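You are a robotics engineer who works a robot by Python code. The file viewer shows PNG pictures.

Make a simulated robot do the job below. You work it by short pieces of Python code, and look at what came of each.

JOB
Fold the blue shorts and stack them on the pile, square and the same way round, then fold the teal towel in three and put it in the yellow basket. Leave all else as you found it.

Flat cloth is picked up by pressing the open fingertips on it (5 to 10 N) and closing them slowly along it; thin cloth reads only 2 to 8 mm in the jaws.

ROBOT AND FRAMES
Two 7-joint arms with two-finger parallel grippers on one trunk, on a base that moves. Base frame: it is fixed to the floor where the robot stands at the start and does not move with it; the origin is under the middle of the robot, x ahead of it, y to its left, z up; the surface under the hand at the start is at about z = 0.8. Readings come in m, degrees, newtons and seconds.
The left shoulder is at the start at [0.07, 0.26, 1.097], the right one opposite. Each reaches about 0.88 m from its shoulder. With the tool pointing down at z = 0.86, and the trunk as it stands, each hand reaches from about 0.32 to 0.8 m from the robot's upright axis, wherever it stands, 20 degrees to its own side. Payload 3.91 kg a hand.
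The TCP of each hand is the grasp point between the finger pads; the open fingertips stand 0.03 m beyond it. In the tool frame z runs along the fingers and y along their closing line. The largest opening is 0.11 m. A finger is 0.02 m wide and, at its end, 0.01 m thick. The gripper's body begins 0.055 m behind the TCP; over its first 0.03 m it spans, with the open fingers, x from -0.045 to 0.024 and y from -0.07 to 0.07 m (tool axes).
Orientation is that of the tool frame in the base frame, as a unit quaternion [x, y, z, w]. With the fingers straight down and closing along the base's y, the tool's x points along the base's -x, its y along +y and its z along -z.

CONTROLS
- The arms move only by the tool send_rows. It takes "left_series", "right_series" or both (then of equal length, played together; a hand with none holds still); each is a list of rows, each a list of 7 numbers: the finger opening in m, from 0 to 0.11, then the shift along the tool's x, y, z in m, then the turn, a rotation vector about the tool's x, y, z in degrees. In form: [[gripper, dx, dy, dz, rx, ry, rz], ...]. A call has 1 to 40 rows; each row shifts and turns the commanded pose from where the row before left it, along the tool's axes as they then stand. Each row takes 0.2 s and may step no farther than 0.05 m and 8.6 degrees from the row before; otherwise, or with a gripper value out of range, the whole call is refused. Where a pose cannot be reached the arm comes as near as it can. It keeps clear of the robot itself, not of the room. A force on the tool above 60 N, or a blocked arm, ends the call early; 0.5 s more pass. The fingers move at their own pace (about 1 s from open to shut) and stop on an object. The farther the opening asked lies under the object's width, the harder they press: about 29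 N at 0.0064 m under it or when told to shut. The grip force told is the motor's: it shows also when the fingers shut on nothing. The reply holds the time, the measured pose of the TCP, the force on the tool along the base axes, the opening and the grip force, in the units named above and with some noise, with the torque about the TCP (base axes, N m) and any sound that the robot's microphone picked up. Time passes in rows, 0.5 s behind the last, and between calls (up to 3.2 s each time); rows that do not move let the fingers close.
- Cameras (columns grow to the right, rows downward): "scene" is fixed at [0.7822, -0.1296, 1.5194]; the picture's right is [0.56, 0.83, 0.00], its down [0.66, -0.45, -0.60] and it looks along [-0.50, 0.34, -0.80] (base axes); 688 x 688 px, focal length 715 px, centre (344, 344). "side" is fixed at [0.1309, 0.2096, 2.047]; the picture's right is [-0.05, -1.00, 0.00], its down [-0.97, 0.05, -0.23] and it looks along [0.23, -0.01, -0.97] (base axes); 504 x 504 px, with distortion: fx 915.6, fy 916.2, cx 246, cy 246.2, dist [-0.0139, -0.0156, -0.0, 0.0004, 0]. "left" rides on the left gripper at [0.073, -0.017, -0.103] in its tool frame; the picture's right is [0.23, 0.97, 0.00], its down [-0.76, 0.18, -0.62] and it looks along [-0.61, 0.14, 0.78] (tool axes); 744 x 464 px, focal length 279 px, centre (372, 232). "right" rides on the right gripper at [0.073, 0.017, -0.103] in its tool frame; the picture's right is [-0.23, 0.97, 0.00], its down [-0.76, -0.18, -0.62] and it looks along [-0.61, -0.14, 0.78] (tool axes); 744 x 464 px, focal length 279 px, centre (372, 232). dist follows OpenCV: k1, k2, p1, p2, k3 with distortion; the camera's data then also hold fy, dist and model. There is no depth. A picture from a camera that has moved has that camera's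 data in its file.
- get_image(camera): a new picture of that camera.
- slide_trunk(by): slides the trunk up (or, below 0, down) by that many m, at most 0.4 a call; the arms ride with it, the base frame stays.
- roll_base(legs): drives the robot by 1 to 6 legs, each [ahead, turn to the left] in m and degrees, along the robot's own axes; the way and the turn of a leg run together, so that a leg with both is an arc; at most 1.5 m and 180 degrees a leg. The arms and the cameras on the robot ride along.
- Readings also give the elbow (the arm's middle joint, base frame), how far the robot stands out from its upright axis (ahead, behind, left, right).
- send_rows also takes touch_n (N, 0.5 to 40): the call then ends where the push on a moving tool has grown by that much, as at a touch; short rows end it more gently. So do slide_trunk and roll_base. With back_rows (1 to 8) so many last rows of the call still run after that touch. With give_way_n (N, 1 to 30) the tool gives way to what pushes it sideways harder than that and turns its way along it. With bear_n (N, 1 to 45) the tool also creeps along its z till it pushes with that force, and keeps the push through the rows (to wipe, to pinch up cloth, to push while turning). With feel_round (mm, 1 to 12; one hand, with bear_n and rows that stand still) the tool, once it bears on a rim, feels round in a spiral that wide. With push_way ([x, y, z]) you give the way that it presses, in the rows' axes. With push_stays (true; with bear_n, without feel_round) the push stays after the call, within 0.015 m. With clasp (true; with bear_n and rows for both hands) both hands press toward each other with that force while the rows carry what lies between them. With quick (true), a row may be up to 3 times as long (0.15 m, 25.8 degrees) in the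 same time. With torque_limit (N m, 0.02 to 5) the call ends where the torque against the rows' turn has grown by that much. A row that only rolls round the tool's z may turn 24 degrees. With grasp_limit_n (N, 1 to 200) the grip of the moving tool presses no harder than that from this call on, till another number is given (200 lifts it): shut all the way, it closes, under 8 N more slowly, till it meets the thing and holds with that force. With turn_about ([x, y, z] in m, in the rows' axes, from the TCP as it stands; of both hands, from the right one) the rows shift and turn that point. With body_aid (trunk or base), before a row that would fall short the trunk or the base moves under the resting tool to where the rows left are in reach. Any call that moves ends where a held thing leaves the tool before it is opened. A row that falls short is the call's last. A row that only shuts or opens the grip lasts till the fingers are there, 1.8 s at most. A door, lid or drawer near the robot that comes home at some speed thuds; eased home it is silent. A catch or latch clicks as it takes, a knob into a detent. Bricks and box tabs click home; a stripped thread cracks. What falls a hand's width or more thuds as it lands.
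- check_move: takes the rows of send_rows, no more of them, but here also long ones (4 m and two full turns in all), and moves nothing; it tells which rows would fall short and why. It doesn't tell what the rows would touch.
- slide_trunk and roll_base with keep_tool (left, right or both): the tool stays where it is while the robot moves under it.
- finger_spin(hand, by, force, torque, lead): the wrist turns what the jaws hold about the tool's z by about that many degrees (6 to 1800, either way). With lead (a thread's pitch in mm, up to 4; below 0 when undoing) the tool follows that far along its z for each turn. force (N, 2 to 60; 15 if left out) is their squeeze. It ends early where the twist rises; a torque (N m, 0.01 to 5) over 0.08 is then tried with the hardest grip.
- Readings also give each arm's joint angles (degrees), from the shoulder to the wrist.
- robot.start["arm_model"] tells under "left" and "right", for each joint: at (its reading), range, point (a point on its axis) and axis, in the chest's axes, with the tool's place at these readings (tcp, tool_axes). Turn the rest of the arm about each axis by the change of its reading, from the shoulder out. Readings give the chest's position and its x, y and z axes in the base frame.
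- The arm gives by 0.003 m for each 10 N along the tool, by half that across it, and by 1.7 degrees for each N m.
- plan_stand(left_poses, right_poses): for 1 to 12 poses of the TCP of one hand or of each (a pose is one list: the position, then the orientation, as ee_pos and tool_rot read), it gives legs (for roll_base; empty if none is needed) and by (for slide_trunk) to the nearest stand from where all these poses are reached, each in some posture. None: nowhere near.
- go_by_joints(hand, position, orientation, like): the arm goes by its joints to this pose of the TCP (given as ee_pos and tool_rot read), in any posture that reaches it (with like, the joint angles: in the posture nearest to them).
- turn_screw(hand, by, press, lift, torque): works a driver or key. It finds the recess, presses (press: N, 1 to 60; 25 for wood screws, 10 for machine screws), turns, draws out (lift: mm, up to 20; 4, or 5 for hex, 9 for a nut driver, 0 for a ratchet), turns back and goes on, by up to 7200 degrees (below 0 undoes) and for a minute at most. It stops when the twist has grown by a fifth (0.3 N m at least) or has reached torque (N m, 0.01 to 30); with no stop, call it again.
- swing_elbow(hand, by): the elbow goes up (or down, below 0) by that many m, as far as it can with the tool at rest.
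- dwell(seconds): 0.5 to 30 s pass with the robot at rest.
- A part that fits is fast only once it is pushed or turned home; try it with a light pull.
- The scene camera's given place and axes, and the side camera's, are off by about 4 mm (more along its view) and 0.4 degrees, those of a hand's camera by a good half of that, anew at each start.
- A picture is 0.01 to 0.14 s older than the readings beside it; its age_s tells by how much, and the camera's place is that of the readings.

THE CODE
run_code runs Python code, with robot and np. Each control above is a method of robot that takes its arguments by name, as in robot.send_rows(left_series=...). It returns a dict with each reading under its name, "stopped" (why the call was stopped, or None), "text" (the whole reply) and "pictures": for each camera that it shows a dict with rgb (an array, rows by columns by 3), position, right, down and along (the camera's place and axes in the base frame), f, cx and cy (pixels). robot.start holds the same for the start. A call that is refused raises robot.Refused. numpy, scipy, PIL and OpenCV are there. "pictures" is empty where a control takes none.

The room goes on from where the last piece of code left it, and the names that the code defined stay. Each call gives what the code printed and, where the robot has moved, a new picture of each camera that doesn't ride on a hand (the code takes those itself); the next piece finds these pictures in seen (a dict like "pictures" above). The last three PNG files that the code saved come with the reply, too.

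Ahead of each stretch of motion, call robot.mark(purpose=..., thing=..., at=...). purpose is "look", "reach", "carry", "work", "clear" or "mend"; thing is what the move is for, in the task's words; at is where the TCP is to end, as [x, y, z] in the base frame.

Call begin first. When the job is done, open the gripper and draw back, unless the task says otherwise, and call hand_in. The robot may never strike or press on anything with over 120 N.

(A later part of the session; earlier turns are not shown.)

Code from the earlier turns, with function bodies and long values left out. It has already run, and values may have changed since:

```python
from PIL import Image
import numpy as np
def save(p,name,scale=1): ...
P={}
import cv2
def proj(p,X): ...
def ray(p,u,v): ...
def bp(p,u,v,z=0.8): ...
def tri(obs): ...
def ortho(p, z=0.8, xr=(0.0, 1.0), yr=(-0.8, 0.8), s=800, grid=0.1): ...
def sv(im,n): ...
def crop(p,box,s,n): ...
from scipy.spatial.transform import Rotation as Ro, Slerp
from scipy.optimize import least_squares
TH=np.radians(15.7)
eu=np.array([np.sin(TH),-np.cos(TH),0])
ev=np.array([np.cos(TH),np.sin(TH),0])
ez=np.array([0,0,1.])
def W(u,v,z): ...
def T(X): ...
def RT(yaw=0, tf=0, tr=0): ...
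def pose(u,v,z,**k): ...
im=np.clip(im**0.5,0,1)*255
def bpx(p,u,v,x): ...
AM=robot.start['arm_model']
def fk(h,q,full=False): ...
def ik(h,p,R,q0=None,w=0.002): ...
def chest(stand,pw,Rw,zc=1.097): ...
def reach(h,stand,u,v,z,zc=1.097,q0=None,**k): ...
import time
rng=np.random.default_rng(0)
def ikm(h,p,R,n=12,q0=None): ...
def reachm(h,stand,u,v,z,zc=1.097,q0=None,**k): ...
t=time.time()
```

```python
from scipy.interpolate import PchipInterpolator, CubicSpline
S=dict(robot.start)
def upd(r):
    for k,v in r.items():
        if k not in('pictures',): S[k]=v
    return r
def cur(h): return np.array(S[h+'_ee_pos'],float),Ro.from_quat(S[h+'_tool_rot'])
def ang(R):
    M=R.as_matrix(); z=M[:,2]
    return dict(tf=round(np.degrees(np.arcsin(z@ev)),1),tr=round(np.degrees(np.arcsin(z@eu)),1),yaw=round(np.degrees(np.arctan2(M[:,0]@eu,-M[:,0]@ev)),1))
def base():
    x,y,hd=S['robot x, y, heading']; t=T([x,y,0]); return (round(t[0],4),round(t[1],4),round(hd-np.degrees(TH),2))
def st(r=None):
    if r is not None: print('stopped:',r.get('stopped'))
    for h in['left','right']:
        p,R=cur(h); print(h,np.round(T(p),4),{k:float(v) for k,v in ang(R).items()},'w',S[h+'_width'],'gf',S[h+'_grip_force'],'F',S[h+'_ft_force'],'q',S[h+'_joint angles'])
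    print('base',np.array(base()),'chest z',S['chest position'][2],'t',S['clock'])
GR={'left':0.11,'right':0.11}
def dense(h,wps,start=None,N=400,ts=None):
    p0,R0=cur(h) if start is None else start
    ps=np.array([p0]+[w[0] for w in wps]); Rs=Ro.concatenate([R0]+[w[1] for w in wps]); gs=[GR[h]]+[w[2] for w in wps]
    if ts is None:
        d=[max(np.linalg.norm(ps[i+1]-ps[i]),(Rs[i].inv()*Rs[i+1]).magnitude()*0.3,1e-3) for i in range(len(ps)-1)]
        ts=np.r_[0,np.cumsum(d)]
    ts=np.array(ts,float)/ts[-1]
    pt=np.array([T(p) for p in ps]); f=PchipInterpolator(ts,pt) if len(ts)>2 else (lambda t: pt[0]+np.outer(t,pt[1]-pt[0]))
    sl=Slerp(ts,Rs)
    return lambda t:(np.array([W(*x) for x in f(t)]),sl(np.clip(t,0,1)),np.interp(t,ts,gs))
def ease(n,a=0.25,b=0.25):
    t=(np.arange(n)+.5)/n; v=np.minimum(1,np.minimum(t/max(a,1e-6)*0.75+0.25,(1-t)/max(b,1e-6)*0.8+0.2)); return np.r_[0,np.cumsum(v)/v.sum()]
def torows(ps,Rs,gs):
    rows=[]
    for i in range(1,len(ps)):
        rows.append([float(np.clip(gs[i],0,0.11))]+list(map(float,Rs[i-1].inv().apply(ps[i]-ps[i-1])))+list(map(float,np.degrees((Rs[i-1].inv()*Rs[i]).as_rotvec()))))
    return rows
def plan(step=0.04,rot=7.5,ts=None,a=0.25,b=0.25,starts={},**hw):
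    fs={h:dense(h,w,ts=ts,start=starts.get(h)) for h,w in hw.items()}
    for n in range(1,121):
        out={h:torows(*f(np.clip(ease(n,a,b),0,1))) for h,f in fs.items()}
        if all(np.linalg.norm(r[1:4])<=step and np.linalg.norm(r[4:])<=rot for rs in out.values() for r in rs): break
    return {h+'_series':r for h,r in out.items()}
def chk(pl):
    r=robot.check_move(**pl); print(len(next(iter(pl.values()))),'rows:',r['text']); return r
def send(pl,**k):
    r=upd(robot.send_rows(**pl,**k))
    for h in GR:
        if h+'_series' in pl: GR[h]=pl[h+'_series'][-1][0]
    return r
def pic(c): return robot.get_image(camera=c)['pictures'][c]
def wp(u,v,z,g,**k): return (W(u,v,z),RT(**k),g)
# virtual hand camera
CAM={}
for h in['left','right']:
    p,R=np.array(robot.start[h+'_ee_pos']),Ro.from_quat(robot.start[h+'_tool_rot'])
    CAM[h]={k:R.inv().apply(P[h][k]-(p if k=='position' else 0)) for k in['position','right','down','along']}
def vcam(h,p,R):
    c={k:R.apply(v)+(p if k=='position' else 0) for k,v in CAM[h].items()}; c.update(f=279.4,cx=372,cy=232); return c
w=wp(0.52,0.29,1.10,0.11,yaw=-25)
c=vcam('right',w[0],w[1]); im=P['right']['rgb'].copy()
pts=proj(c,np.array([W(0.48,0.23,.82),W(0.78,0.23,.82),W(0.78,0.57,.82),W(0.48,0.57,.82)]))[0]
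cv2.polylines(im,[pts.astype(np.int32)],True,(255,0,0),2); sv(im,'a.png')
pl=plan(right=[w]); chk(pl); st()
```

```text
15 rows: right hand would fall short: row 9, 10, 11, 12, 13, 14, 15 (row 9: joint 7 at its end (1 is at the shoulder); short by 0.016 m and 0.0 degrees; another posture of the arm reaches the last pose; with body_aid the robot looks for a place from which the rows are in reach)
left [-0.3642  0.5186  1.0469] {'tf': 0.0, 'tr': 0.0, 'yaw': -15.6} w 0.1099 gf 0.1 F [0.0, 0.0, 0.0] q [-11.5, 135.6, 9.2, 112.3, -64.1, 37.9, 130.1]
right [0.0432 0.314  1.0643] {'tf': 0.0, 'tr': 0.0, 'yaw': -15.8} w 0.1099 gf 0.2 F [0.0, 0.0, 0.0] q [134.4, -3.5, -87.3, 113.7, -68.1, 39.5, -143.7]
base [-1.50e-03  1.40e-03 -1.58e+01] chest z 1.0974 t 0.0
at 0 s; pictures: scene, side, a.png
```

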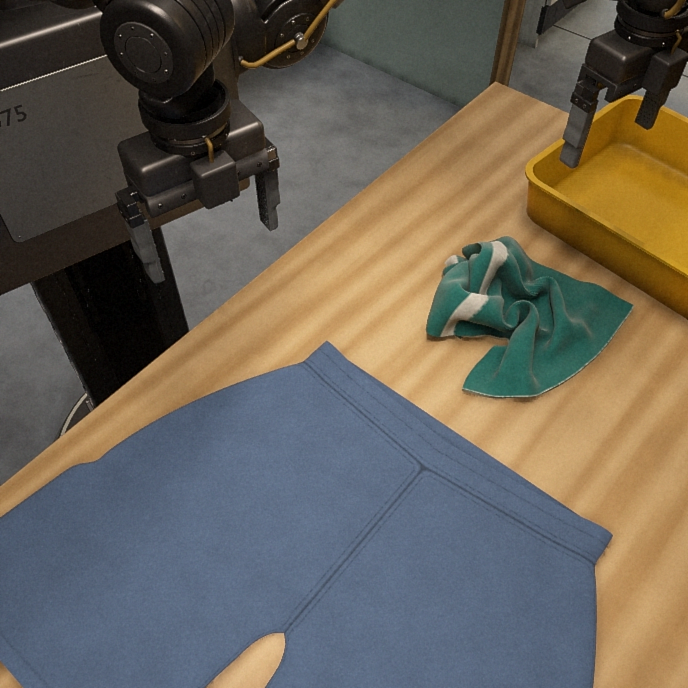

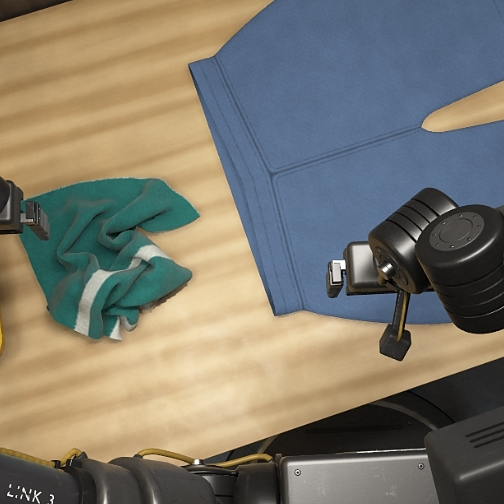

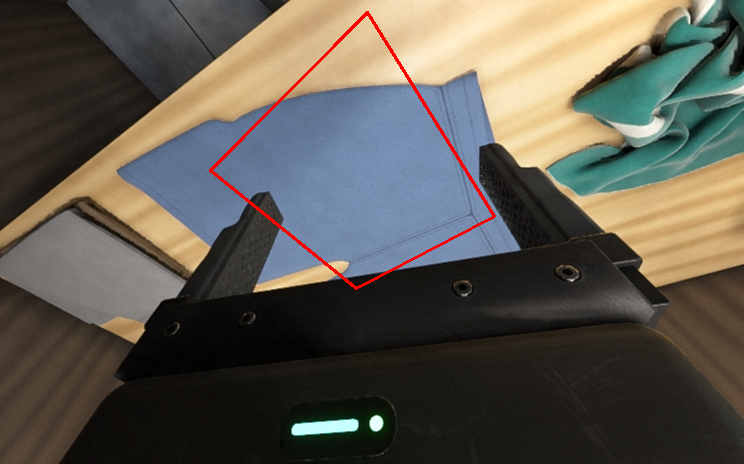

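```python
ims=[]
for (u,v,z,y) in [(0.48,0.36,1.10,-80),(0.50,0.33,1.10,-65)]:
    w=wp(u,v,z,0.11,yaw=y)
    c=vcam('right',w[0],w[1]); im=P['right']['rgb'].copy()
    pts=proj(c,np.array([W(0.48,0.23,.82),W(0.78,0.23,.82),W(0.78,0.57,.82),W(0.48,0.57,.82)]))[0]
    cv2.polylines(im,[pts.astype(np.int32)],True,(255,0,0),2); ims.append(im)
    pl=plan(right=[wp(0.27,0.38,1.09,0.11,yaw=(y-16)/2),w]); chk(pl)
sv(np.vstack(ims),'a.png')
```

```text
15 rows: every row is in reach
15 rows: every row is in reach
at 0 s; pictures: scene, side, a.png
```

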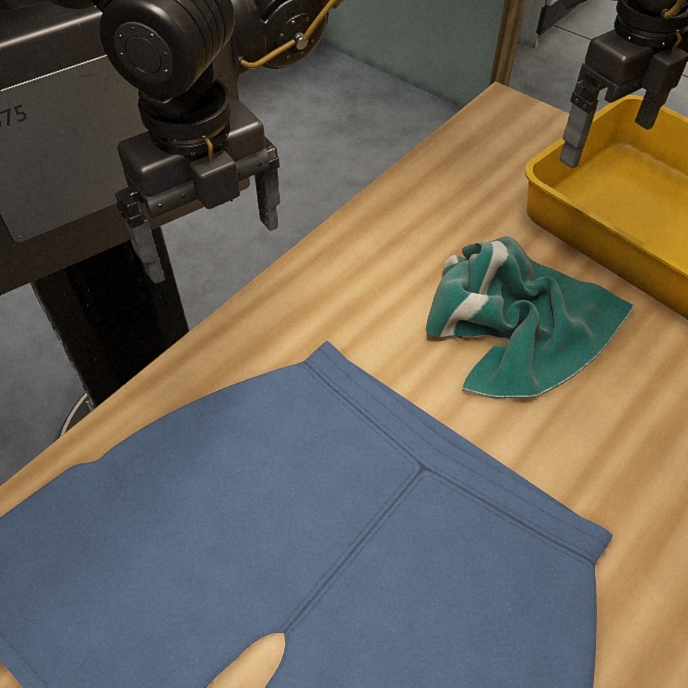

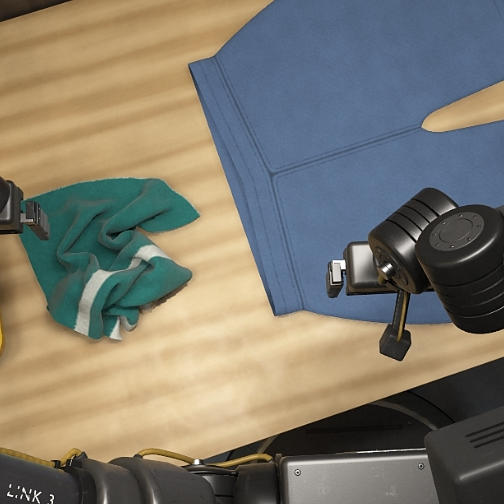

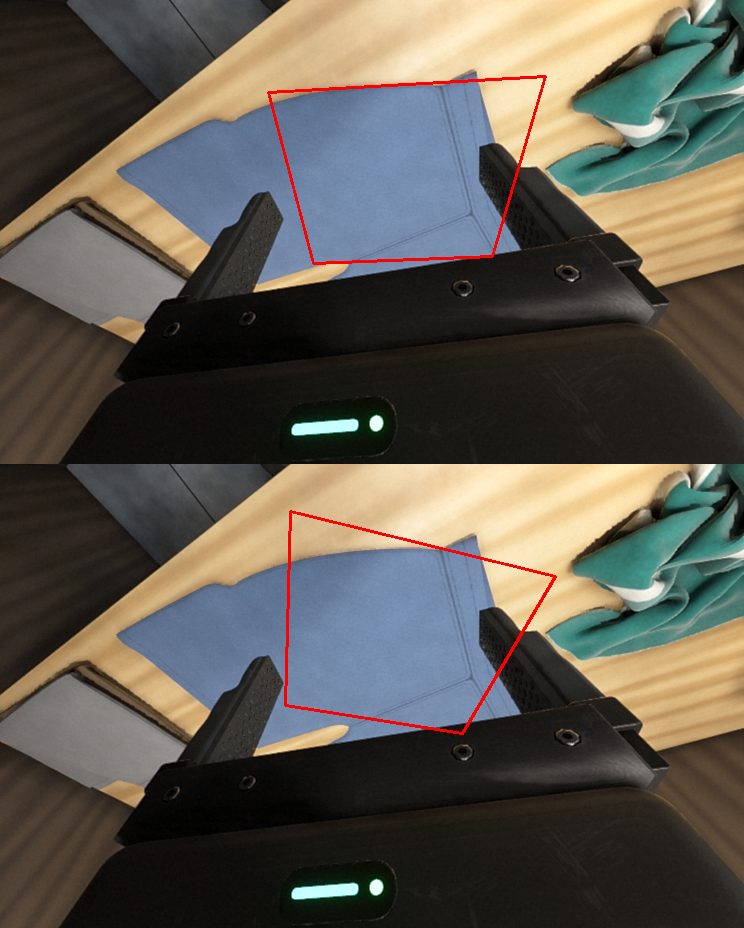

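```python
w=wp(0.52,0.40,1.09,0.11,yaw=-82)
pl=plan(right=[wp(0.28,0.39,1.085,0.11,yaw=-49),w]); r=chk(pl)
if 'every row' in r['text']:
    robot.mark(purpose='look',thing='the pile',at=list(w[0]))
    r=send(pl); st(r); print(r['text'])
    PR1=pic('right'); save(PR1,'r.png',1.8)
def orthoT(p,z=0.8,ur=(-0.8,0.9),vr=(0.1,1.0),s=800,grid=0.1):
    H=int((vr[1]-vr[0])*s);Wd=int((ur[1]-ur[0])*s)
    vs=vr[1]-(np.arange(H)+.5)/s; us=ur[0]+(np.arange(Wd)+.5)/s
    X=us[None,:,None]*eu+vs[:,None,None]*ev+z*ez
    uv,d=proj(p,X); uv[d<0.02]=-10
    im=cv2.remap(np.ascontiguousarray(p['rgb']),uv[...,0].astype(np.float32),uv[...,1].astype(np.float32),cv2.INTER_CUBIC)
    if grid:
        ov=im.copy()
        for x in np.arange(np.ceil(vr[0]/grid-1e-6)*grid,vr[1],grid):
            r=int(round((vr[1]-x)*s)); cv2.line(ov,(0,r),(Wd,r),(255,255,255),1)
            for i in(im,ov): cv2.putText(i,'%.2f'%x,(2,r-2),0,0.45,(255,0,0),1)
        for y in np.arange(np.ceil(ur[0]/grid-1e-6)*grid,ur[1],grid):
            c=int(round((y-ur[0])*s)); cv2.line(ov,(c,0),(c,H),(255,255,255),1)
            for i in(im,ov): cv2.putText(i,'%.2f'%y,(c+2,12),0,0.45,(255,0,0),1)
        im=cv2.addWeighted(im,0.75,ov,0.25,0)
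    return im
sv(orthoT(PR1,z=0.825,ur=(0.35,0.9),vr=(0.15,0.7),s=1800,grid=0.05),'a.png')
```

```text
16 rows: every row is in reach
stopped: None
left [-0.3642  0.5184  1.0469] {'tf': 0.0, 'tr': 0.0, 'yaw': -15.6} w 0.1099 gf 0.0 F [0.0, -0.2, 0.1] q [-11.5, 135.5, 9.2, 112.3, -64.0, 37.8, 130.1]
right [0.5206 0.3997 1.09  ] {'tf': 0.1, 'tr': 0.1, 'yaw': -81.8} w 0.1099 gf 0.0 F [-0.3, -0.2, 0.1] q [144.8, 32.8, -142.3, 88.1, -77.0, 43.8, -164.6]
base [-1.50e-03  1.40e-03 -1.58e+01] chest z 1.0976 t 3.7
clock: 3.7
left_ee_pos: [0.4005, 0.4909, 1.0469]
left_tool_rot: [-0.001, 1.0, 0.0, 0.0]
left_ft_force: [0.0, -0.2, 0.1]
left_wrist_torque: [0.03, 0.01, 0.0]
left_width: 0.1099
left_grip_force: 0.0
left_joint angles: [-11.5, 135.5, 9.2, 112.3, -64.0, 37.8, 130.1]
left_elbow: [0.155, 0.522, 1.359]
right_ee_pos: [0.5257, -0.393, 1.09]
right_tool_rot: [0.545, 0.838, 0.0, 0.001]
right_ft_force: [-0.3, -0.2, 0.1]
right_wrist_torque: [0.02, -0.03, 0.01]
right_width: 0.1099
right_grip_force: 0.0
right_joint angles: [144.8, 32.8, -142.3, 88.1, -77.0, 43.8, -164.6]
right_elbow: [0.279, -0.449, 1.352]
right joints allow a turn about the tool's z of: [330.0, -10.0]
trunk travel left (down, up): [-0.607, 0.333]
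robot x, y, heading: [0.0009, 0.0018, -0.1]
stands out: [0.59, 0.28, 0.6, 0.53]
chest position: [-0.0001, 0.0, 1.0976]
chest axes: [[1.0, 0.0, 0.0002], [0.0, 1.0, 0.0], [-0.0002, 0.0, 1.0]]
at 4 s; pictures: scene, side, r.png, a.png
```

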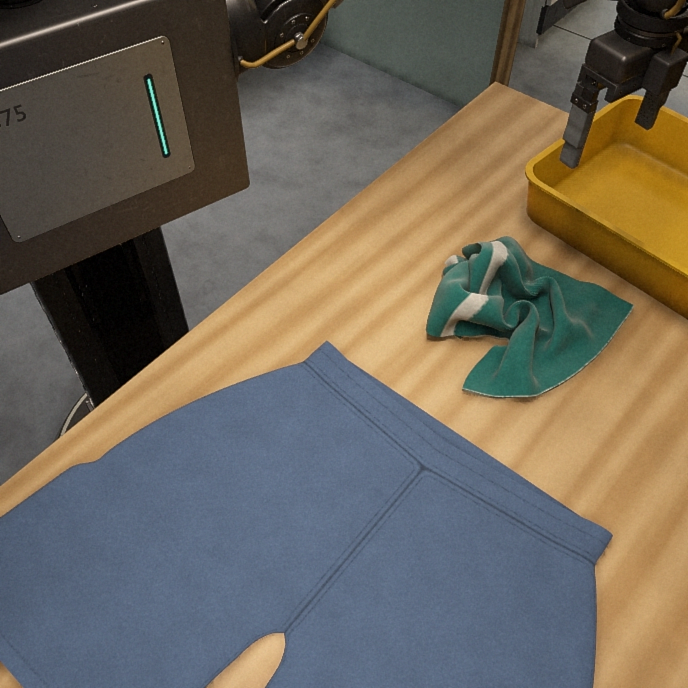

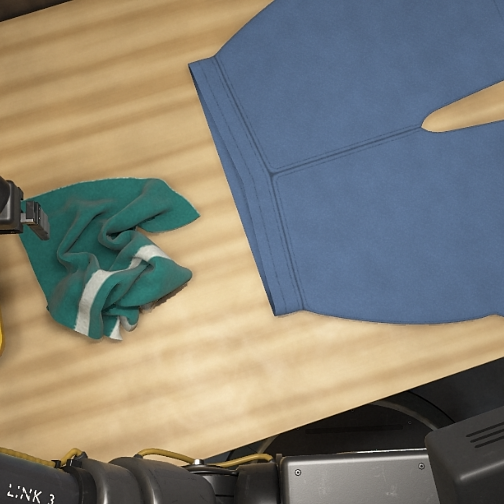

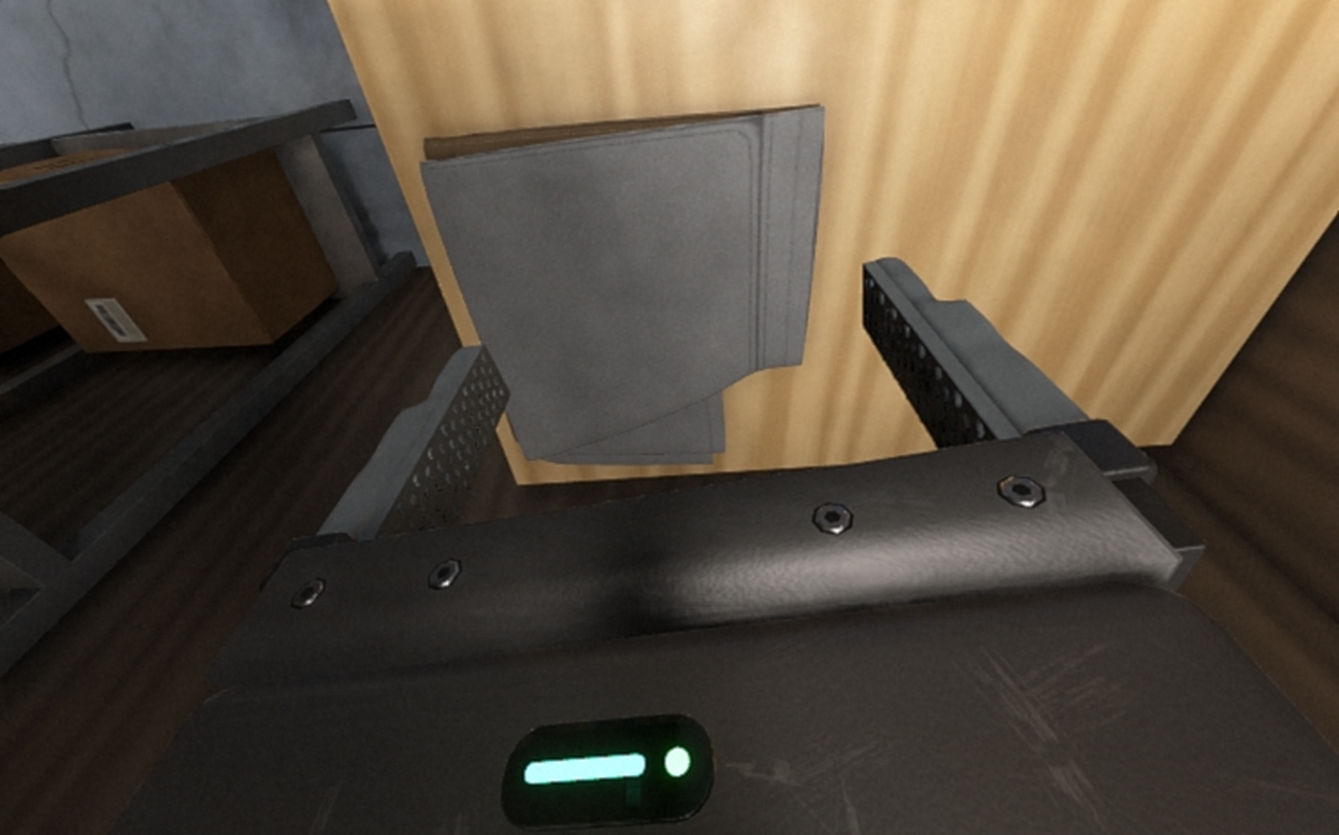

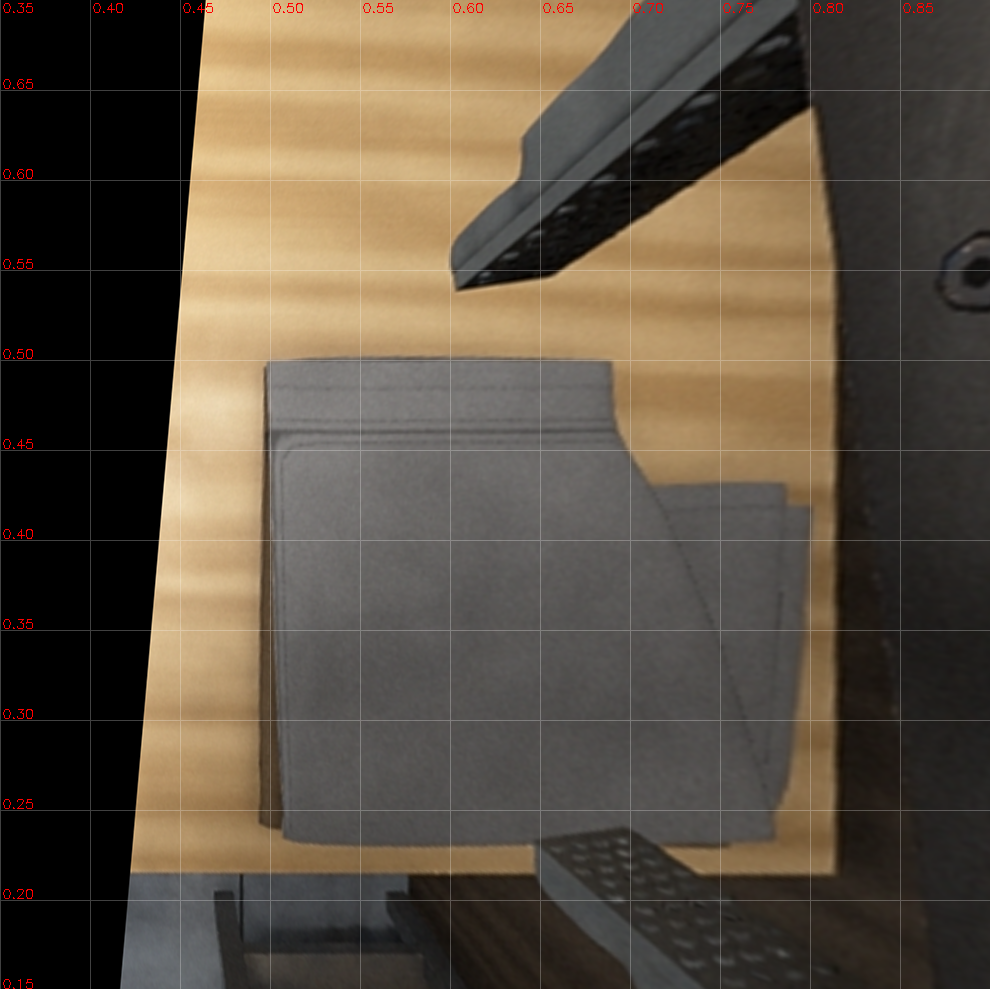

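```python
im=PR1['rgb'][0:420,0:300].astype(float)/255
Image.fromarray((np.clip(im**0.5,0,1)*255).astype(np.uint8)).resize((900,1260),Image.BICUBIC).save('a.png')
print(T(PR1['position']))
for n,uv in dict(railend=(352,108),railL=(0,215),postTop=(295,135),postBot=(355,285),rail2end=(412,258),rail2L=(0,660),boxbot=(275,343),boxbot2=(335,293),boxtop=(175,183),floorb=(425,266)).items():
    print(n,[np.round(T(bp(PR1,uv[0]/1.8,uv[1]/1.8,z))[:2],2) for z in(0,0.2,0.4,0.6,0.8)])
# pile corners
p0=P['right']
def c0(x,y): return (x/4.5,150+y/4.5)
for n,a,b in [('grey near-left',c0(305,268),(422/1.8,163/1.8)),('brown near-left',c0(350,237),(425/1.8,141/1.8)),('notch',c0(530,750),(722/1.8,391/1.8)),('hem',c0(412,781),(711/1.8,462/1.8))]:
    X,e=tri([(p0,*a),(PR1,*b)]); print(n,np.round(T(X),3),e)
crop(PR1,(210,40,480,280),4.5,'b.png')
```

```text
[0.44612744 0.40644133 1.1927    ]
railend [array([ 0.54, -0.25]), array([ 0.52, -0.14]), array([ 0.51, -0.03]), array([0.49, 0.08]), array([0.48, 0.19])]
railL [array([ 0.67, -1.15]), array([ 0.63, -0.89]), array([ 0.59, -0.63]), array([ 0.56, -0.37]), array([ 0.52, -0.11])]
postTop [array([ 0.57, -0.39]), array([ 0.55, -0.26]), array([ 0.53, -0.12]), array([0.51, 0.01]), array([0.49, 0.14])]
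postBot [array([ 0.9 , -0.42]), array([ 0.83, -0.28]), array([ 0.75, -0.15]), array([ 0.67, -0.01]), array([0.6 , 0.13])]
rail2end [array([ 0.85, -0.25]), array([ 0.78, -0.14]), array([ 0.71, -0.03]), array([0.65, 0.08]), array([0.58, 0.19])]
rail2L [array([ 2.63, -3.09]), array([ 2.27, -2.51]), array([ 1.9 , -1.92]), array([ 1.53, -1.33]), array([ 1.17, -0.75])]
boxbot [array([ 1.04, -0.72]), array([ 0.94, -0.53]), array([ 0.84, -0.34]), array([ 0.74, -0.15]), array([0.64, 0.04])]
boxbot2 [array([ 0.92, -0.48]), array([ 0.84, -0.34]), array([ 0.76, -0.19]), array([ 0.68, -0.04]), array([0.6 , 0.11])]
boxtop [array([ 0.64, -0.71]), array([ 0.61, -0.52]), array([ 0.57, -0.33]), array([ 0.54, -0.15]), array([0.51, 0.04])]
floorb [array([ 0.87, -0.23]), array([ 0.8 , -0.12]), array([ 0.73, -0.02]), array([0.66, 0.09]), array([0.59, 0.2 ])]
grey near-left [0.509 0.235 0.826] [array([1.2, 0.2]), array([-0.9,  0.5])]
brown near-left [0.498 0.236 0.815] [array([2.2, 0.4]), array([-1.7,  0.9])]
notch [0.715 0.431 0.821] [array([-0.1, -0.1]), array([ 0.1, -0. ])]
hem [0.809 0.421 0.814] [array([-1.8, -0.2]), array([ 1.3, -0.7])]
at 4 s; pictures: a.png, b.png
```

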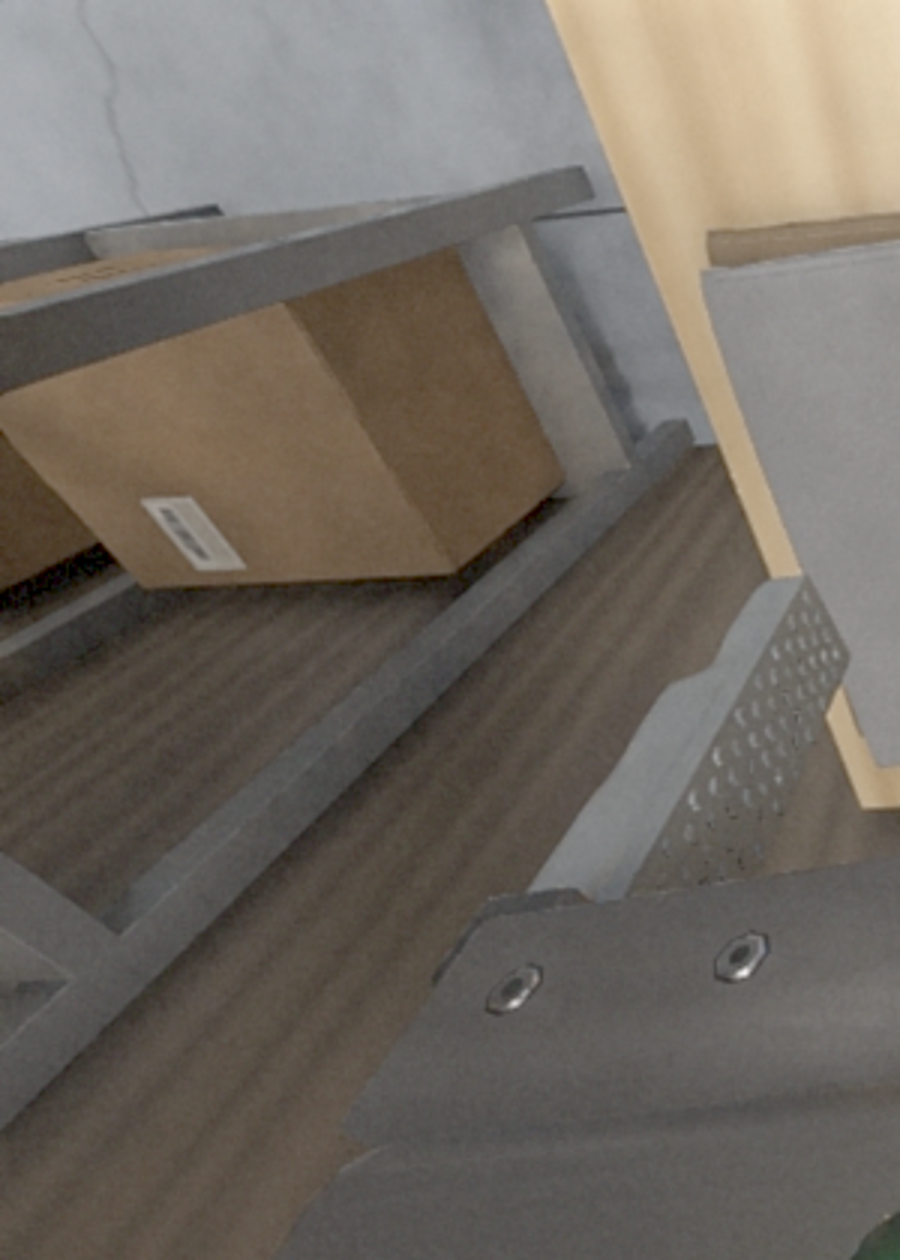

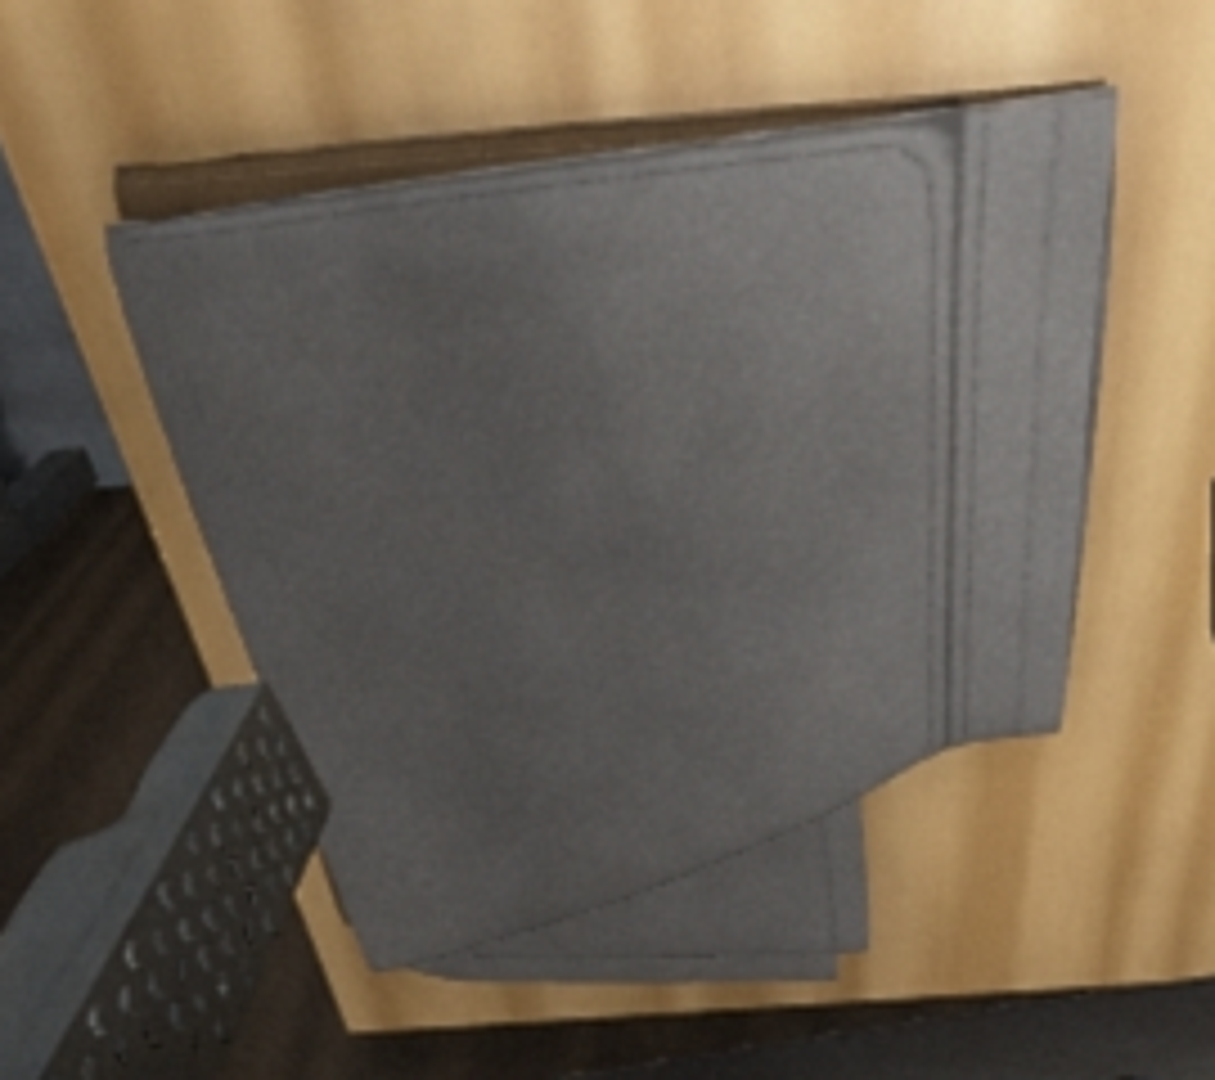

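```python
PL=pic('left')
im=PL['rgb'].astype(float)/255
Image.fromarray((np.clip(im**0.5,0,1)*255).astype(np.uint8)).resize((1488,928),Image.BICUBIC).save('a.png')
print(T(PL['position']))
for uv in [(1040,238),(1116,272),(1065,200),(1116,215)]:
    print(uv,[np.round(T(bp(PL,uv[0]/1.5,uv[1]/1.5,z))[:2],2) for z in(0,0.1,0.4,0.8)])
im=P['right']['rgb'].astype(float)/255
Image.fromarray((np.clip(im**0.5,0,1)*255).astype(np.uint8)).resize((1488,928),Image.BICUBIC).save('b.png')
for uv in [(100,5),(238,150),(405,15)]:
    print(uv,[np.round(T(bp(P['right'],uv[0]/1.5,uv[1]/1.5,z))[:2],2) for z in(0,0.1,0.4,0.8)])
for uv in [(330,45),(455,105),(495,80)]:
    print(uv,[np.round(T(bp(P['scene'],*uv,z))[:2],2) for z in(0,0.1,0.4,0.8)])
print(np.round(T(bp(PR1,1173/1.8,443/1.8)),3),np.round(T(bp(PR1,1338/1.8,222/1.8)),3),np.round(T(bp(PR1,519/1.8,484/1.8)),3))
```

```text
[-0.36739035  0.44314911  1.1495    ]
(1040, 238) [array([-1.74,  1.01]), array([-1.62,  0.96]), array([-1.26,  0.81]), array([-0.79,  0.62])]
(1116, 272) [array([-2.05,  1.13]), array([-1.9 ,  1.07]), array([-1.46,  0.89]), array([-0.88,  0.65])]
(1065, 200) [array([-1.74,  0.9 ]), array([-1.62,  0.86]), array([-1.26,  0.74]), array([-0.78,  0.58])]
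(1116, 215) [array([-1.91,  0.95]), array([-1.78,  0.9 ]), array([-1.37,  0.77]), array([-0.84,  0.6 ])]
(100, 5) [array([ 0.87, -0.24]), array([ 0.79, -0.2 ]), array([ 0.57, -0.07]), array([0.28, 0.09])]
(238, 150) [array([0.87, 0.09]), array([0.79, 0.1 ]), array([0.57, 0.14]), array([0.28, 0.2 ])]
(405, 15) [array([0.3 , 0.09]), array([0.28, 0.1 ]), array([0.2 , 0.14]), array([0.1, 0.2])]
(330, 45) [array([-1.62, -1.  ]), array([-1.49, -0.89]), array([-1.1 , -0.55]), array([-0.59, -0.1 ])]
(455, 105) [array([-1.61, -0.41]), array([-1.48, -0.33]), array([-1.1 , -0.11]), array([-0.58,  0.19])]
(495, 80) [array([-1.83, -0.38]), array([-1.69, -0.31]), array([-1.26, -0.09]), array([-0.69,  0.2 ])]
[0.838 0.9   0.8  ] [0.613 0.904 0.8  ] [0.839 0.204 0.8  ]
at 4 s; pictures: a.png, b.png
```

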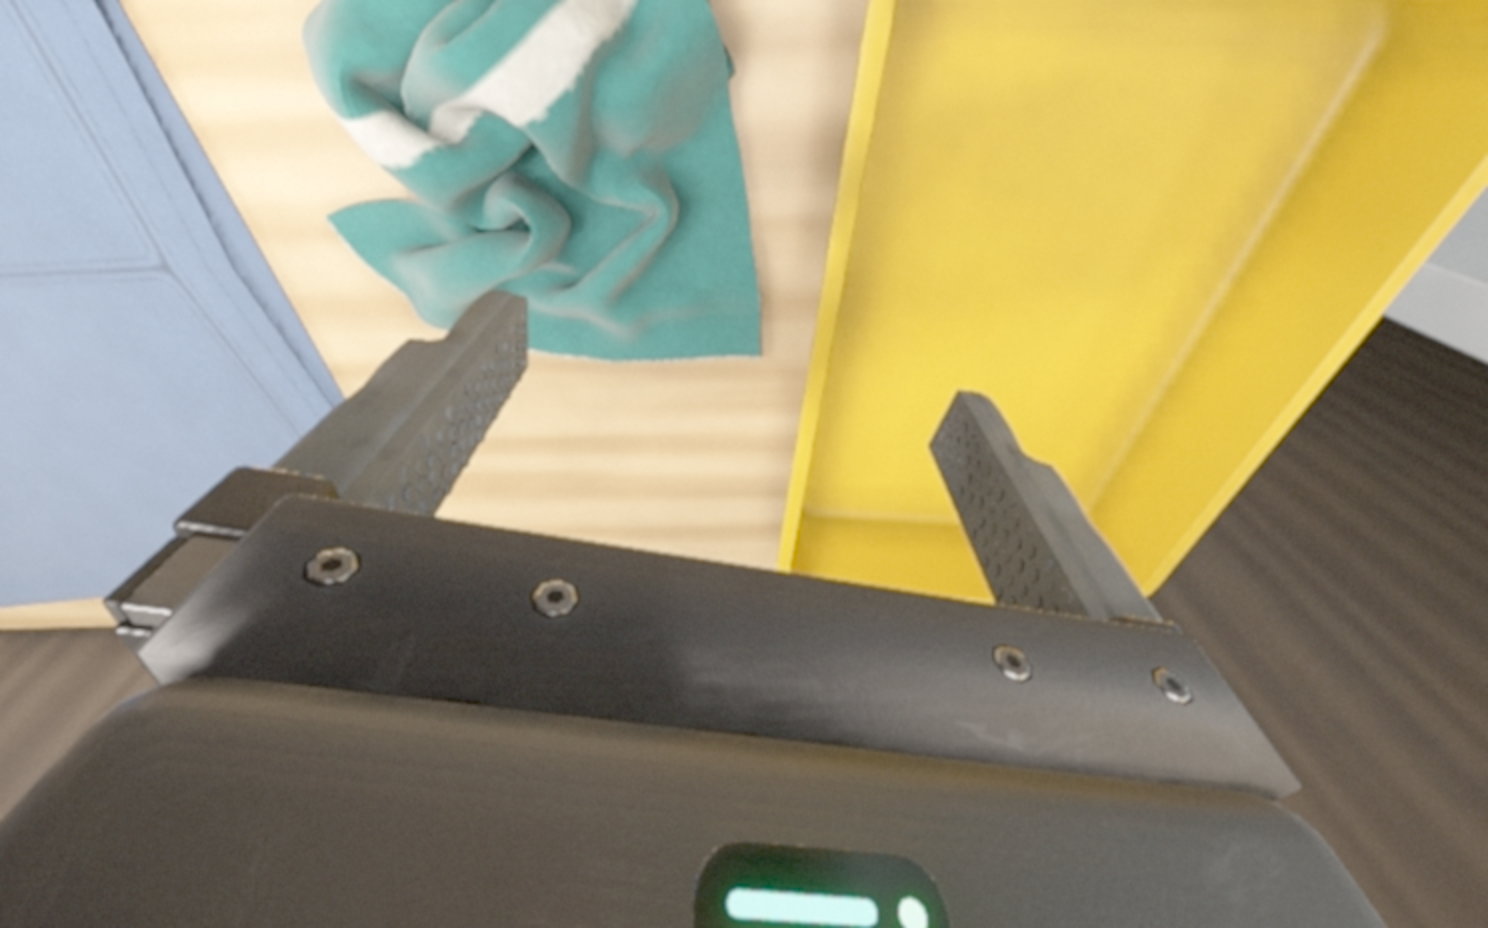

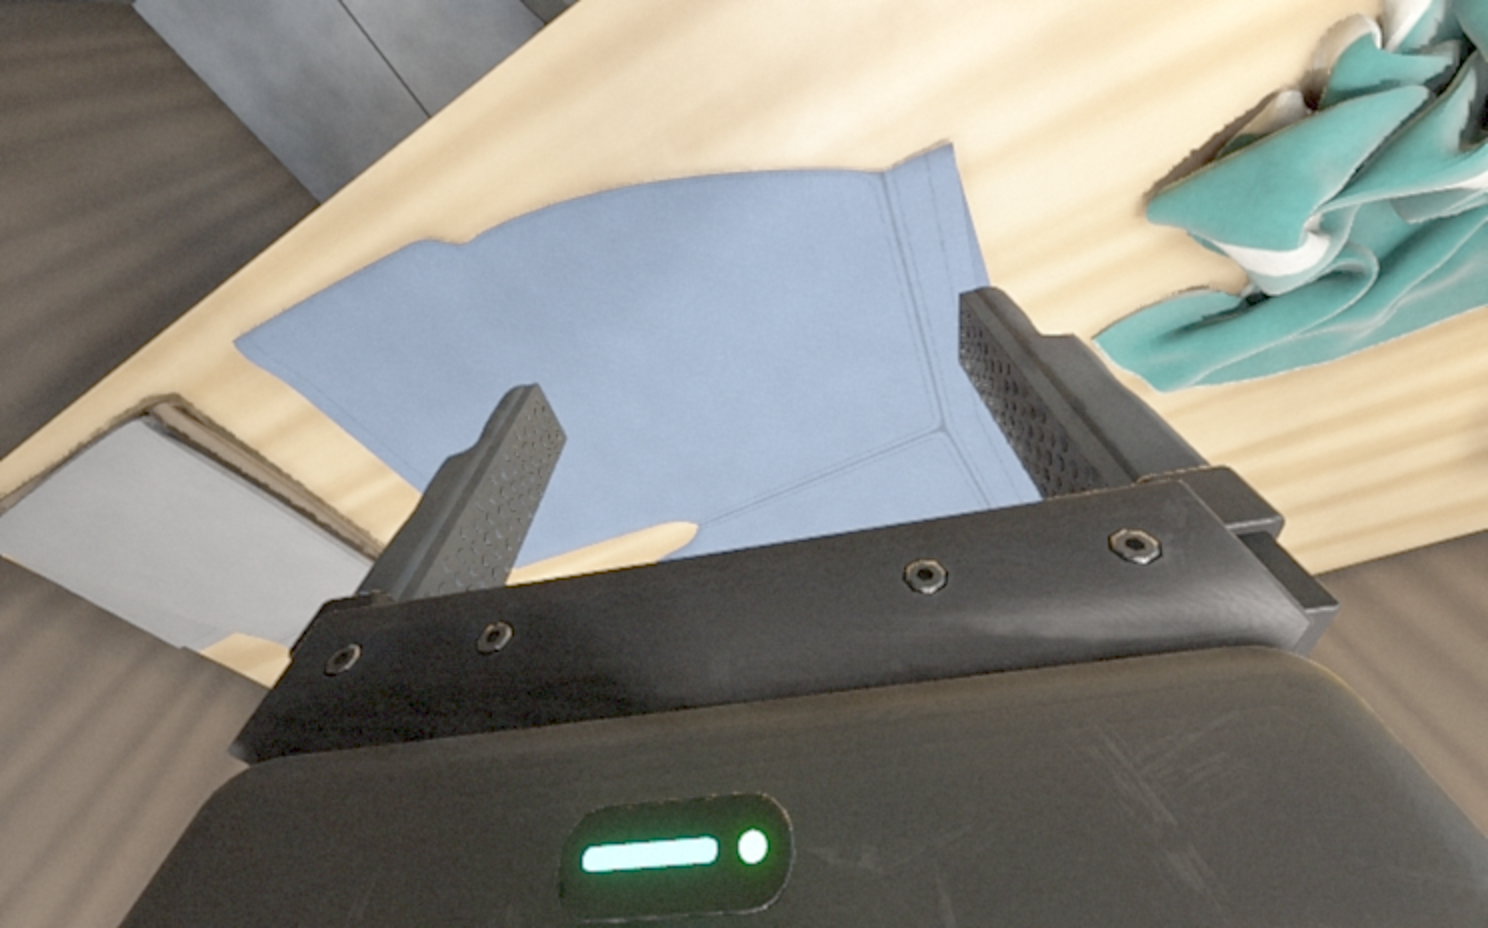

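```python
def tip(u,v,z,g=0,**k):
    R=RT(**k); return (W(u,v,z)-0.03*R.as_matrix()[:,2],R,g)
def track(h,stand,zc,wps,q0,pr=True):
    q=np.array(q0,float); out=[]
    for w in wps:
        p,R=chest(stand,w[0],w[1].as_matrix(),zc)
        q,ep,er=ik(h,p,R,q,w=0.003)
        pts=fk(h,q,True)[2]; Rb=Ro.from_rotvec([0,0,TH+np.radians(stand[2])]).as_matrix()
        el=T(Rb@pts[3]+W(stand[0],stand[1],zc))
        if pr: print(h,np.round(T(w[0]),2),np.round(q),'err %.1f %.1f'%(ep,er),'elbow',np.round(el,2))
        out.append(q)
    return out
print(fk('left',[0,0,0,90,0,0,0])[0],fk('right',[0,0,0,90,0,0,0])[0],fk('right',[0,0,0,90,0,-90,0]),fk('left',[0,0,0,90,0,-90,0]))
nat=[0,10,0,90,0,-80,0]
for stand,zc in [((0.15,0.14,0),1.35)]:
    print(stand,zc)
    track('right',stand,zc,[tip(0.38,0.25,0.92),tip(0.38,0.25,0.8),tip(0.36,0.35,0.93),tip(0.36,0.55,1.02,tf=5),tip(0.36,0.72,0.93,tf=10),tip(0.36,0.84,0.815,tf=15),tip(0.2,0.79,0.8,tf=10)],nat)
    track('left',stand,zc,[tip(-0.035,0.365,0.92),tip(-0.035,0.365,0.8),tip(-0.015,0.43,0.88),tip(-0.015,0.55,0.94),tip(-0.015,0.66,0.88),tip(-0.015,0.73,0.815,tf=-10),tip(0.2,0.585,0.8)],nat)
```

```text
[ 0.60051544  0.26013732 -0.40933121] [ 0.6005276  -0.26026607 -0.4094178 ] (array([ 0.41057998, -0.26022759, -0.5994702 ]), array([[-1.00000050e+00,  6.99915173e-05,  4.66932287e-05],
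       [ 7.00205206e-05,  1.00000050e+00,  1.93797277e-04],
       [-4.64796821e-05,  1.93700641e-04, -1.00000001e+00]])) (array([ 0.41049392,  0.26021319, -0.59930991]), array([[-1.00000192e+00,  1.52730771e-04, -7.10886986e-05],
       [ 1.53203340e-04,  1.00000222e+00,  3.75841578e-04],
       [ 7.30463746e-05,  3.74881349e-04, -1.00000055e+00]]))
(0.15, 0.14, 0) 1.35
right [0.38 0.25 0.95] [ -36.   24.  -29.  142.   -0. -102.   37.] err 71.6 2.7 elbow [0.55 0.02 1.05]
right [0.38 0.25 0.83] [-40.  27. -28. 134.   1. -86.  37.] err 0.0 0.0 elbow [0.57 0.01 1.07]
right [0.36 0.35 0.96] [  16.   39.  -86.  142.   56. -113.   33.] err 48.1 0.1 elbow [0.63 0.3  1.05]
right [0.36 0.55 1.05] [  54.   39. -107.  142.   82. -113.   24.] err 50.3 14.3 elbow [0.63 0.46 1.16]
right [0.36 0.71 0.96] [  31.    8.  -31.   91.   50. -113.  -21.] err 0.0 0.0 elbow [0.45 0.43 1.04]
right [0.36 0.83 0.84] [ 41.  -7.   1.  43.  19. -69. -15.] err 0.0 0.0 elbow [0.36 0.48 1.09]
right [0.2  0.78 0.83] [ 43. -19. -10.  33.  27. -67.  -6.] err 0.0 0.0 elbow [0.28 0.47 1.11]
left [-0.04  0.36  0.95] [ -27.  -21.    7.  142.  -36. -113.   17.] err 31.6 3.0 elbow [0.02 0.08 1.02]
left [-0.04  0.36  0.83] [ -27.  -10.    3.  126.  -42. -101.   34.] err 0.0 0.0 elbow [-0.05  0.07  1.  ]
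left [-0.01  0.43  0.91] [ -14.    4.  -21.  131.   -2. -113.   23.] err 15.6 3.1 elbow [-0.13  0.15  0.98]
left [-0.01  0.55  0.97] [   3.   -1.  -16.  119.    0. -113.   16.] err 46.9 8.9 elbow [-0.1   0.26  0.97]
left [-0.02  0.66  0.91] [  20.   -4.  -11.   92.    0. -113.   12.] err 0.2 0.0 elbow [-0.08  0.37  1.01]
left [-0.02  0.74  0.84] [ 38.  -7.  -6.  50.  -1. -98.   9.] err 0.0 0.0 elbow [-0.06  0.46  1.07]
left [0.2  0.59 0.83] [ 18. -14. -40.  74.  10. -97.  32.] err 0.0 0.0 elbow [0.   0.35 1.01]
at 4 s; pictures: none, as the robot has not moved
```

```python
def emu(stand,zc,w):
    p,R=chest(stand,w[0],w[1].as_matrix(),zc)
    b=base(); Rb=Ro.from_rotvec([0,0,TH+np.radians(b[2])]).as_matrix()
    return (Rb@p+W(b[0],b[1],S['chest position'][2]),Ro.from_matrix(Rb@R),w[2])
def longrows(h,ws):
    p,R=cur(h); return torows(np.array([p]+[w[0] for w in ws]),Ro.concatenate([R]+[w[1] for w in ws]),[0.11]+[w[2] for w in ws])
def echk(**hw):
    try:
        r=robot.check_move(**{h+'_series':longrows(h,[emu(*x) for x in ws]) for h,ws in hw.items()}); return r['text']
    except Exception as e: return 'REFUSED '+str(e)
def seq(u0,v1,v2,zc,yl,yr,tf0,tf1,zc2=None):
    s1=(u0,v1,0); s2=(u0,v2,0); d=v2-v1; zc2=zc2 or zc
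    R_=[(s1,zc,tip(0.42,0.3,1.1,yaw=(-82+yr)/2)),(s1,zc,tip(0.38,0.25,0.95,yaw=yr,tf=tf0)),(s1,zc,tip(0.38,0.25,0.8,yaw=yr,tf=tf0)),(s1,zc,tip(0.36,0.31,0.93,yaw=yr,tf=tf0)),(s1,zc,tip(0.36,0.55-d/2,1.04,yaw=yr,tf=tf0)),
        (s2,zc,tip(0.36,0.55+d/2,1.04,yaw=yr,tf=tf0)),(s2,zc,tip(0.36,0.78,0.93,yaw=yr,tf=tf1)),(s2,zc,tip(0.36,0.84,0.815,yaw=yr,tf=tf1)),(s2,zc,tip(0.3,0.8,0.92,yaw=yr,tf=tf1)),(s2,zc,tip(0.2,0.79,0.8,yaw=yr,tf=10)),(s2,zc,tip(0.2,0.79,0.95,yaw=yr,tf=10))]
    L_=[(s1,zc,tip(-0.2,0.37,1.05,yaw=(-15+yl)/2)),(s1,zc,tip(-0.035,0.365,0.95,yaw=yl)),(s1,zc,tip(-0.035,0.365,0.8,yaw=yl,tf=tf0)),(s1,zc,tip(-0.015,0.39,0.86,yaw=yl,tf=tf0)),(s1,zc,tip(-0.015,0.55-d/2,0.92,yaw=yl,tf=10)),
        (s2,zc,tip(-0.015,0.55+d/2,0.92,yaw=yl,tf=10)),(s2,zc,tip(-0.015,0.71,0.86,yaw=yl,tf=-10)),(s2,zc,tip(-0.015,0.73,0.815,yaw=yl,tf=-20)),(s2,zc,tip(0.05,0.68,0.92,yaw=yl,tf=-10)),(s2,zc,tip(0.2,0.585,0.8,yaw=yl)),(s2,zc,tip(0.2,0.585,0.95,yaw=yl))]
    return L_,R_
for u0 in [-0.02,0.1]:
  for zc in [1.097,1.22]:
    for yl,yr,tf0,tf1 in [(-180,-180,10,25),(0,-360,10,12)]:
        L_,R_=seq(u0,-0.13,0.12,zc,yl,yr,tf0,tf1)
        print(u0,zc,yl,yr,'\n   ',echk(left=L_,right=R_))
```

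```text
-0.02 1.097 -180 -180 
    left hand would fall short: row 1, 2, 3, 4, 5, 6, 7, 8, 9, 10, 11 (row 1: joint 2, 5 at its end (1 is at the shoulder); short by 0.083 m and 24.0 degrees; no clear posture reaches the last pose from here; it does with the tool turned by [-21.0, -21.0, 0.0] degrees about the base axes; with body_aid the robot looks for a place from which the rows are in reach)
right hand would fall short: row 1 (row 1: joint 3, 5 at its end (1 is at the shoulder); short by 0.007 m and 3.0 degrees; another posture of the arm reaches the last pose; with body_aid the robot looks for a place from which the rows are in reach)
-0.02 1.097 0 -360 
    left hand would fall short: row 1, 2, 3, 4, 5, 6, 7, 8, 9, 10, 11 (row 1: joint 2, 5 at its end (1 is at the shoulder); short by 0.083 m and 2.0 degrees; no clear posture reaches the last pose from here; it does with the tool turned by [-30.0, 0.0, 0.0] degrees about the base axes; with body_aid the robot looks for a place from which the rows are in reach)
right hand would fall short: row 1 (row 1: joint 3, 5 at its end (1 is at the shoulder); short by 0.007 m and 8.0 degrees; another posture of the arm reaches the last pose; with body_aid the robot looks for a place from which the rows are in reach)
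-0.02 1.22 -180 -180 
    left hand would fall short: row 1, 2, 3, 4, 5, 6, 7, 8, 9, 10, 11 (row 1: joint 2, 5 at its end (1 is at the shoulder); short by 0.055 m and 15.0 degrees; no clear posture reaches the last pose from here; it does with the tool turned by [-21.0, -21.0, 0.0] degrees about the base axes; with body_aid the robot looks for a place from which the rows are in reach)
-0.02 1.22 0 -360 
    left hand would fall short: row 1, 2, 3, 4, 5, 6, 7, 8, 9, 10, 11 (row 1: joint 2, 5 at its end (1 is at the shoulder); short by 0.055 m and 2.0 degrees; no clear posture reaches the last pose from here; it does with the tool turned by [-30.0, 0.0, 0.0] degrees about the base axes; with body_aid the robot looks for a place from which the rows are in reach)
0.1 1.097 -180 -180 
    left hand would fall short: row 2, 3, 4, 5, 6, 7, 8, 9, 10, 11 (row 2: joint 2, 5 at its end (1 is at the shoulder); short by 0.168 m and 72.0 degrees; another posture of the arm reaches the last pose; with body_aid the robot looks for a place from which the rows are in reach)
right hand would fall short: row 2, 3 (row 2: joint 4 at its end (1 is at the shoulder); short by 0.004 m and 1.0 degrees; another posture of the arm reaches the last pose; with body_aid the robot looks for a place from which the rows are in reach)
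0.1 1.097 0 -360 
    left hand would fall short: row 2, 3, 4, 5, 6, 7, 8, 9, 10, 11 (row 2: joint 2, 5 at its end (1 is at the shoulder); short by 0.171 m and 7.0 degrees; another posture of the arm reaches the last pose; with body_aid the robot looks for a place from which the rows are in reach)
right hand would fall short: row 2, 3, 4, 5 (row 2: joint 3, 4, 7 at its end (1 is at the shoulder); short by 0.012 m and 10.0 degrees; another posture of the arm reaches the last pose; with body_aid the robot looks for a place from which the rows are in reach)
0.1 1.22 -180 -180 
    left hand would fall short: row 2, 3, 4, 5, 6, 7, 8, 9, 10, 11 (row 2: joint 1, 2 at its end (1 is at the shoulder); short by 0.121 m and 52.0 degrees; another posture of the arm reaches the last pose; with body_aid the robot looks for a place from which the rows are in reach)
right hand would fall short: row 2 (row 2: joint 3, 4 at its end (1 is at the shoulder); short by 0.009 m and 3.0 degrees; another posture of the arm reaches the last pose; with body_aid the robot looks for a place from which the rows are in reach)
0.1 1.22 0 -360 
    left hand would fall short: row 2, 3, 4, 5, 6, 7, 8, 9, 10, 11 (row 2: joint 1, 2 at its end (1 is at the shoulder); short by 0.12 m and 4.0 degrees; another posture of the arm reaches the last pose; with body_aid the robot looks for a place from which the rows are in reach)
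right hand would fall short: row 2, 3, 4, 5 (row 2: joint 3, 4, 7 at its end (1 is at the shoulder); short by 0.013 m and 11.0 degrees; another posture of the arm reaches the last pose; with body_aid the robot looks for a place from which the rows are in reach)
at 4 s; pictures: scene, side
```

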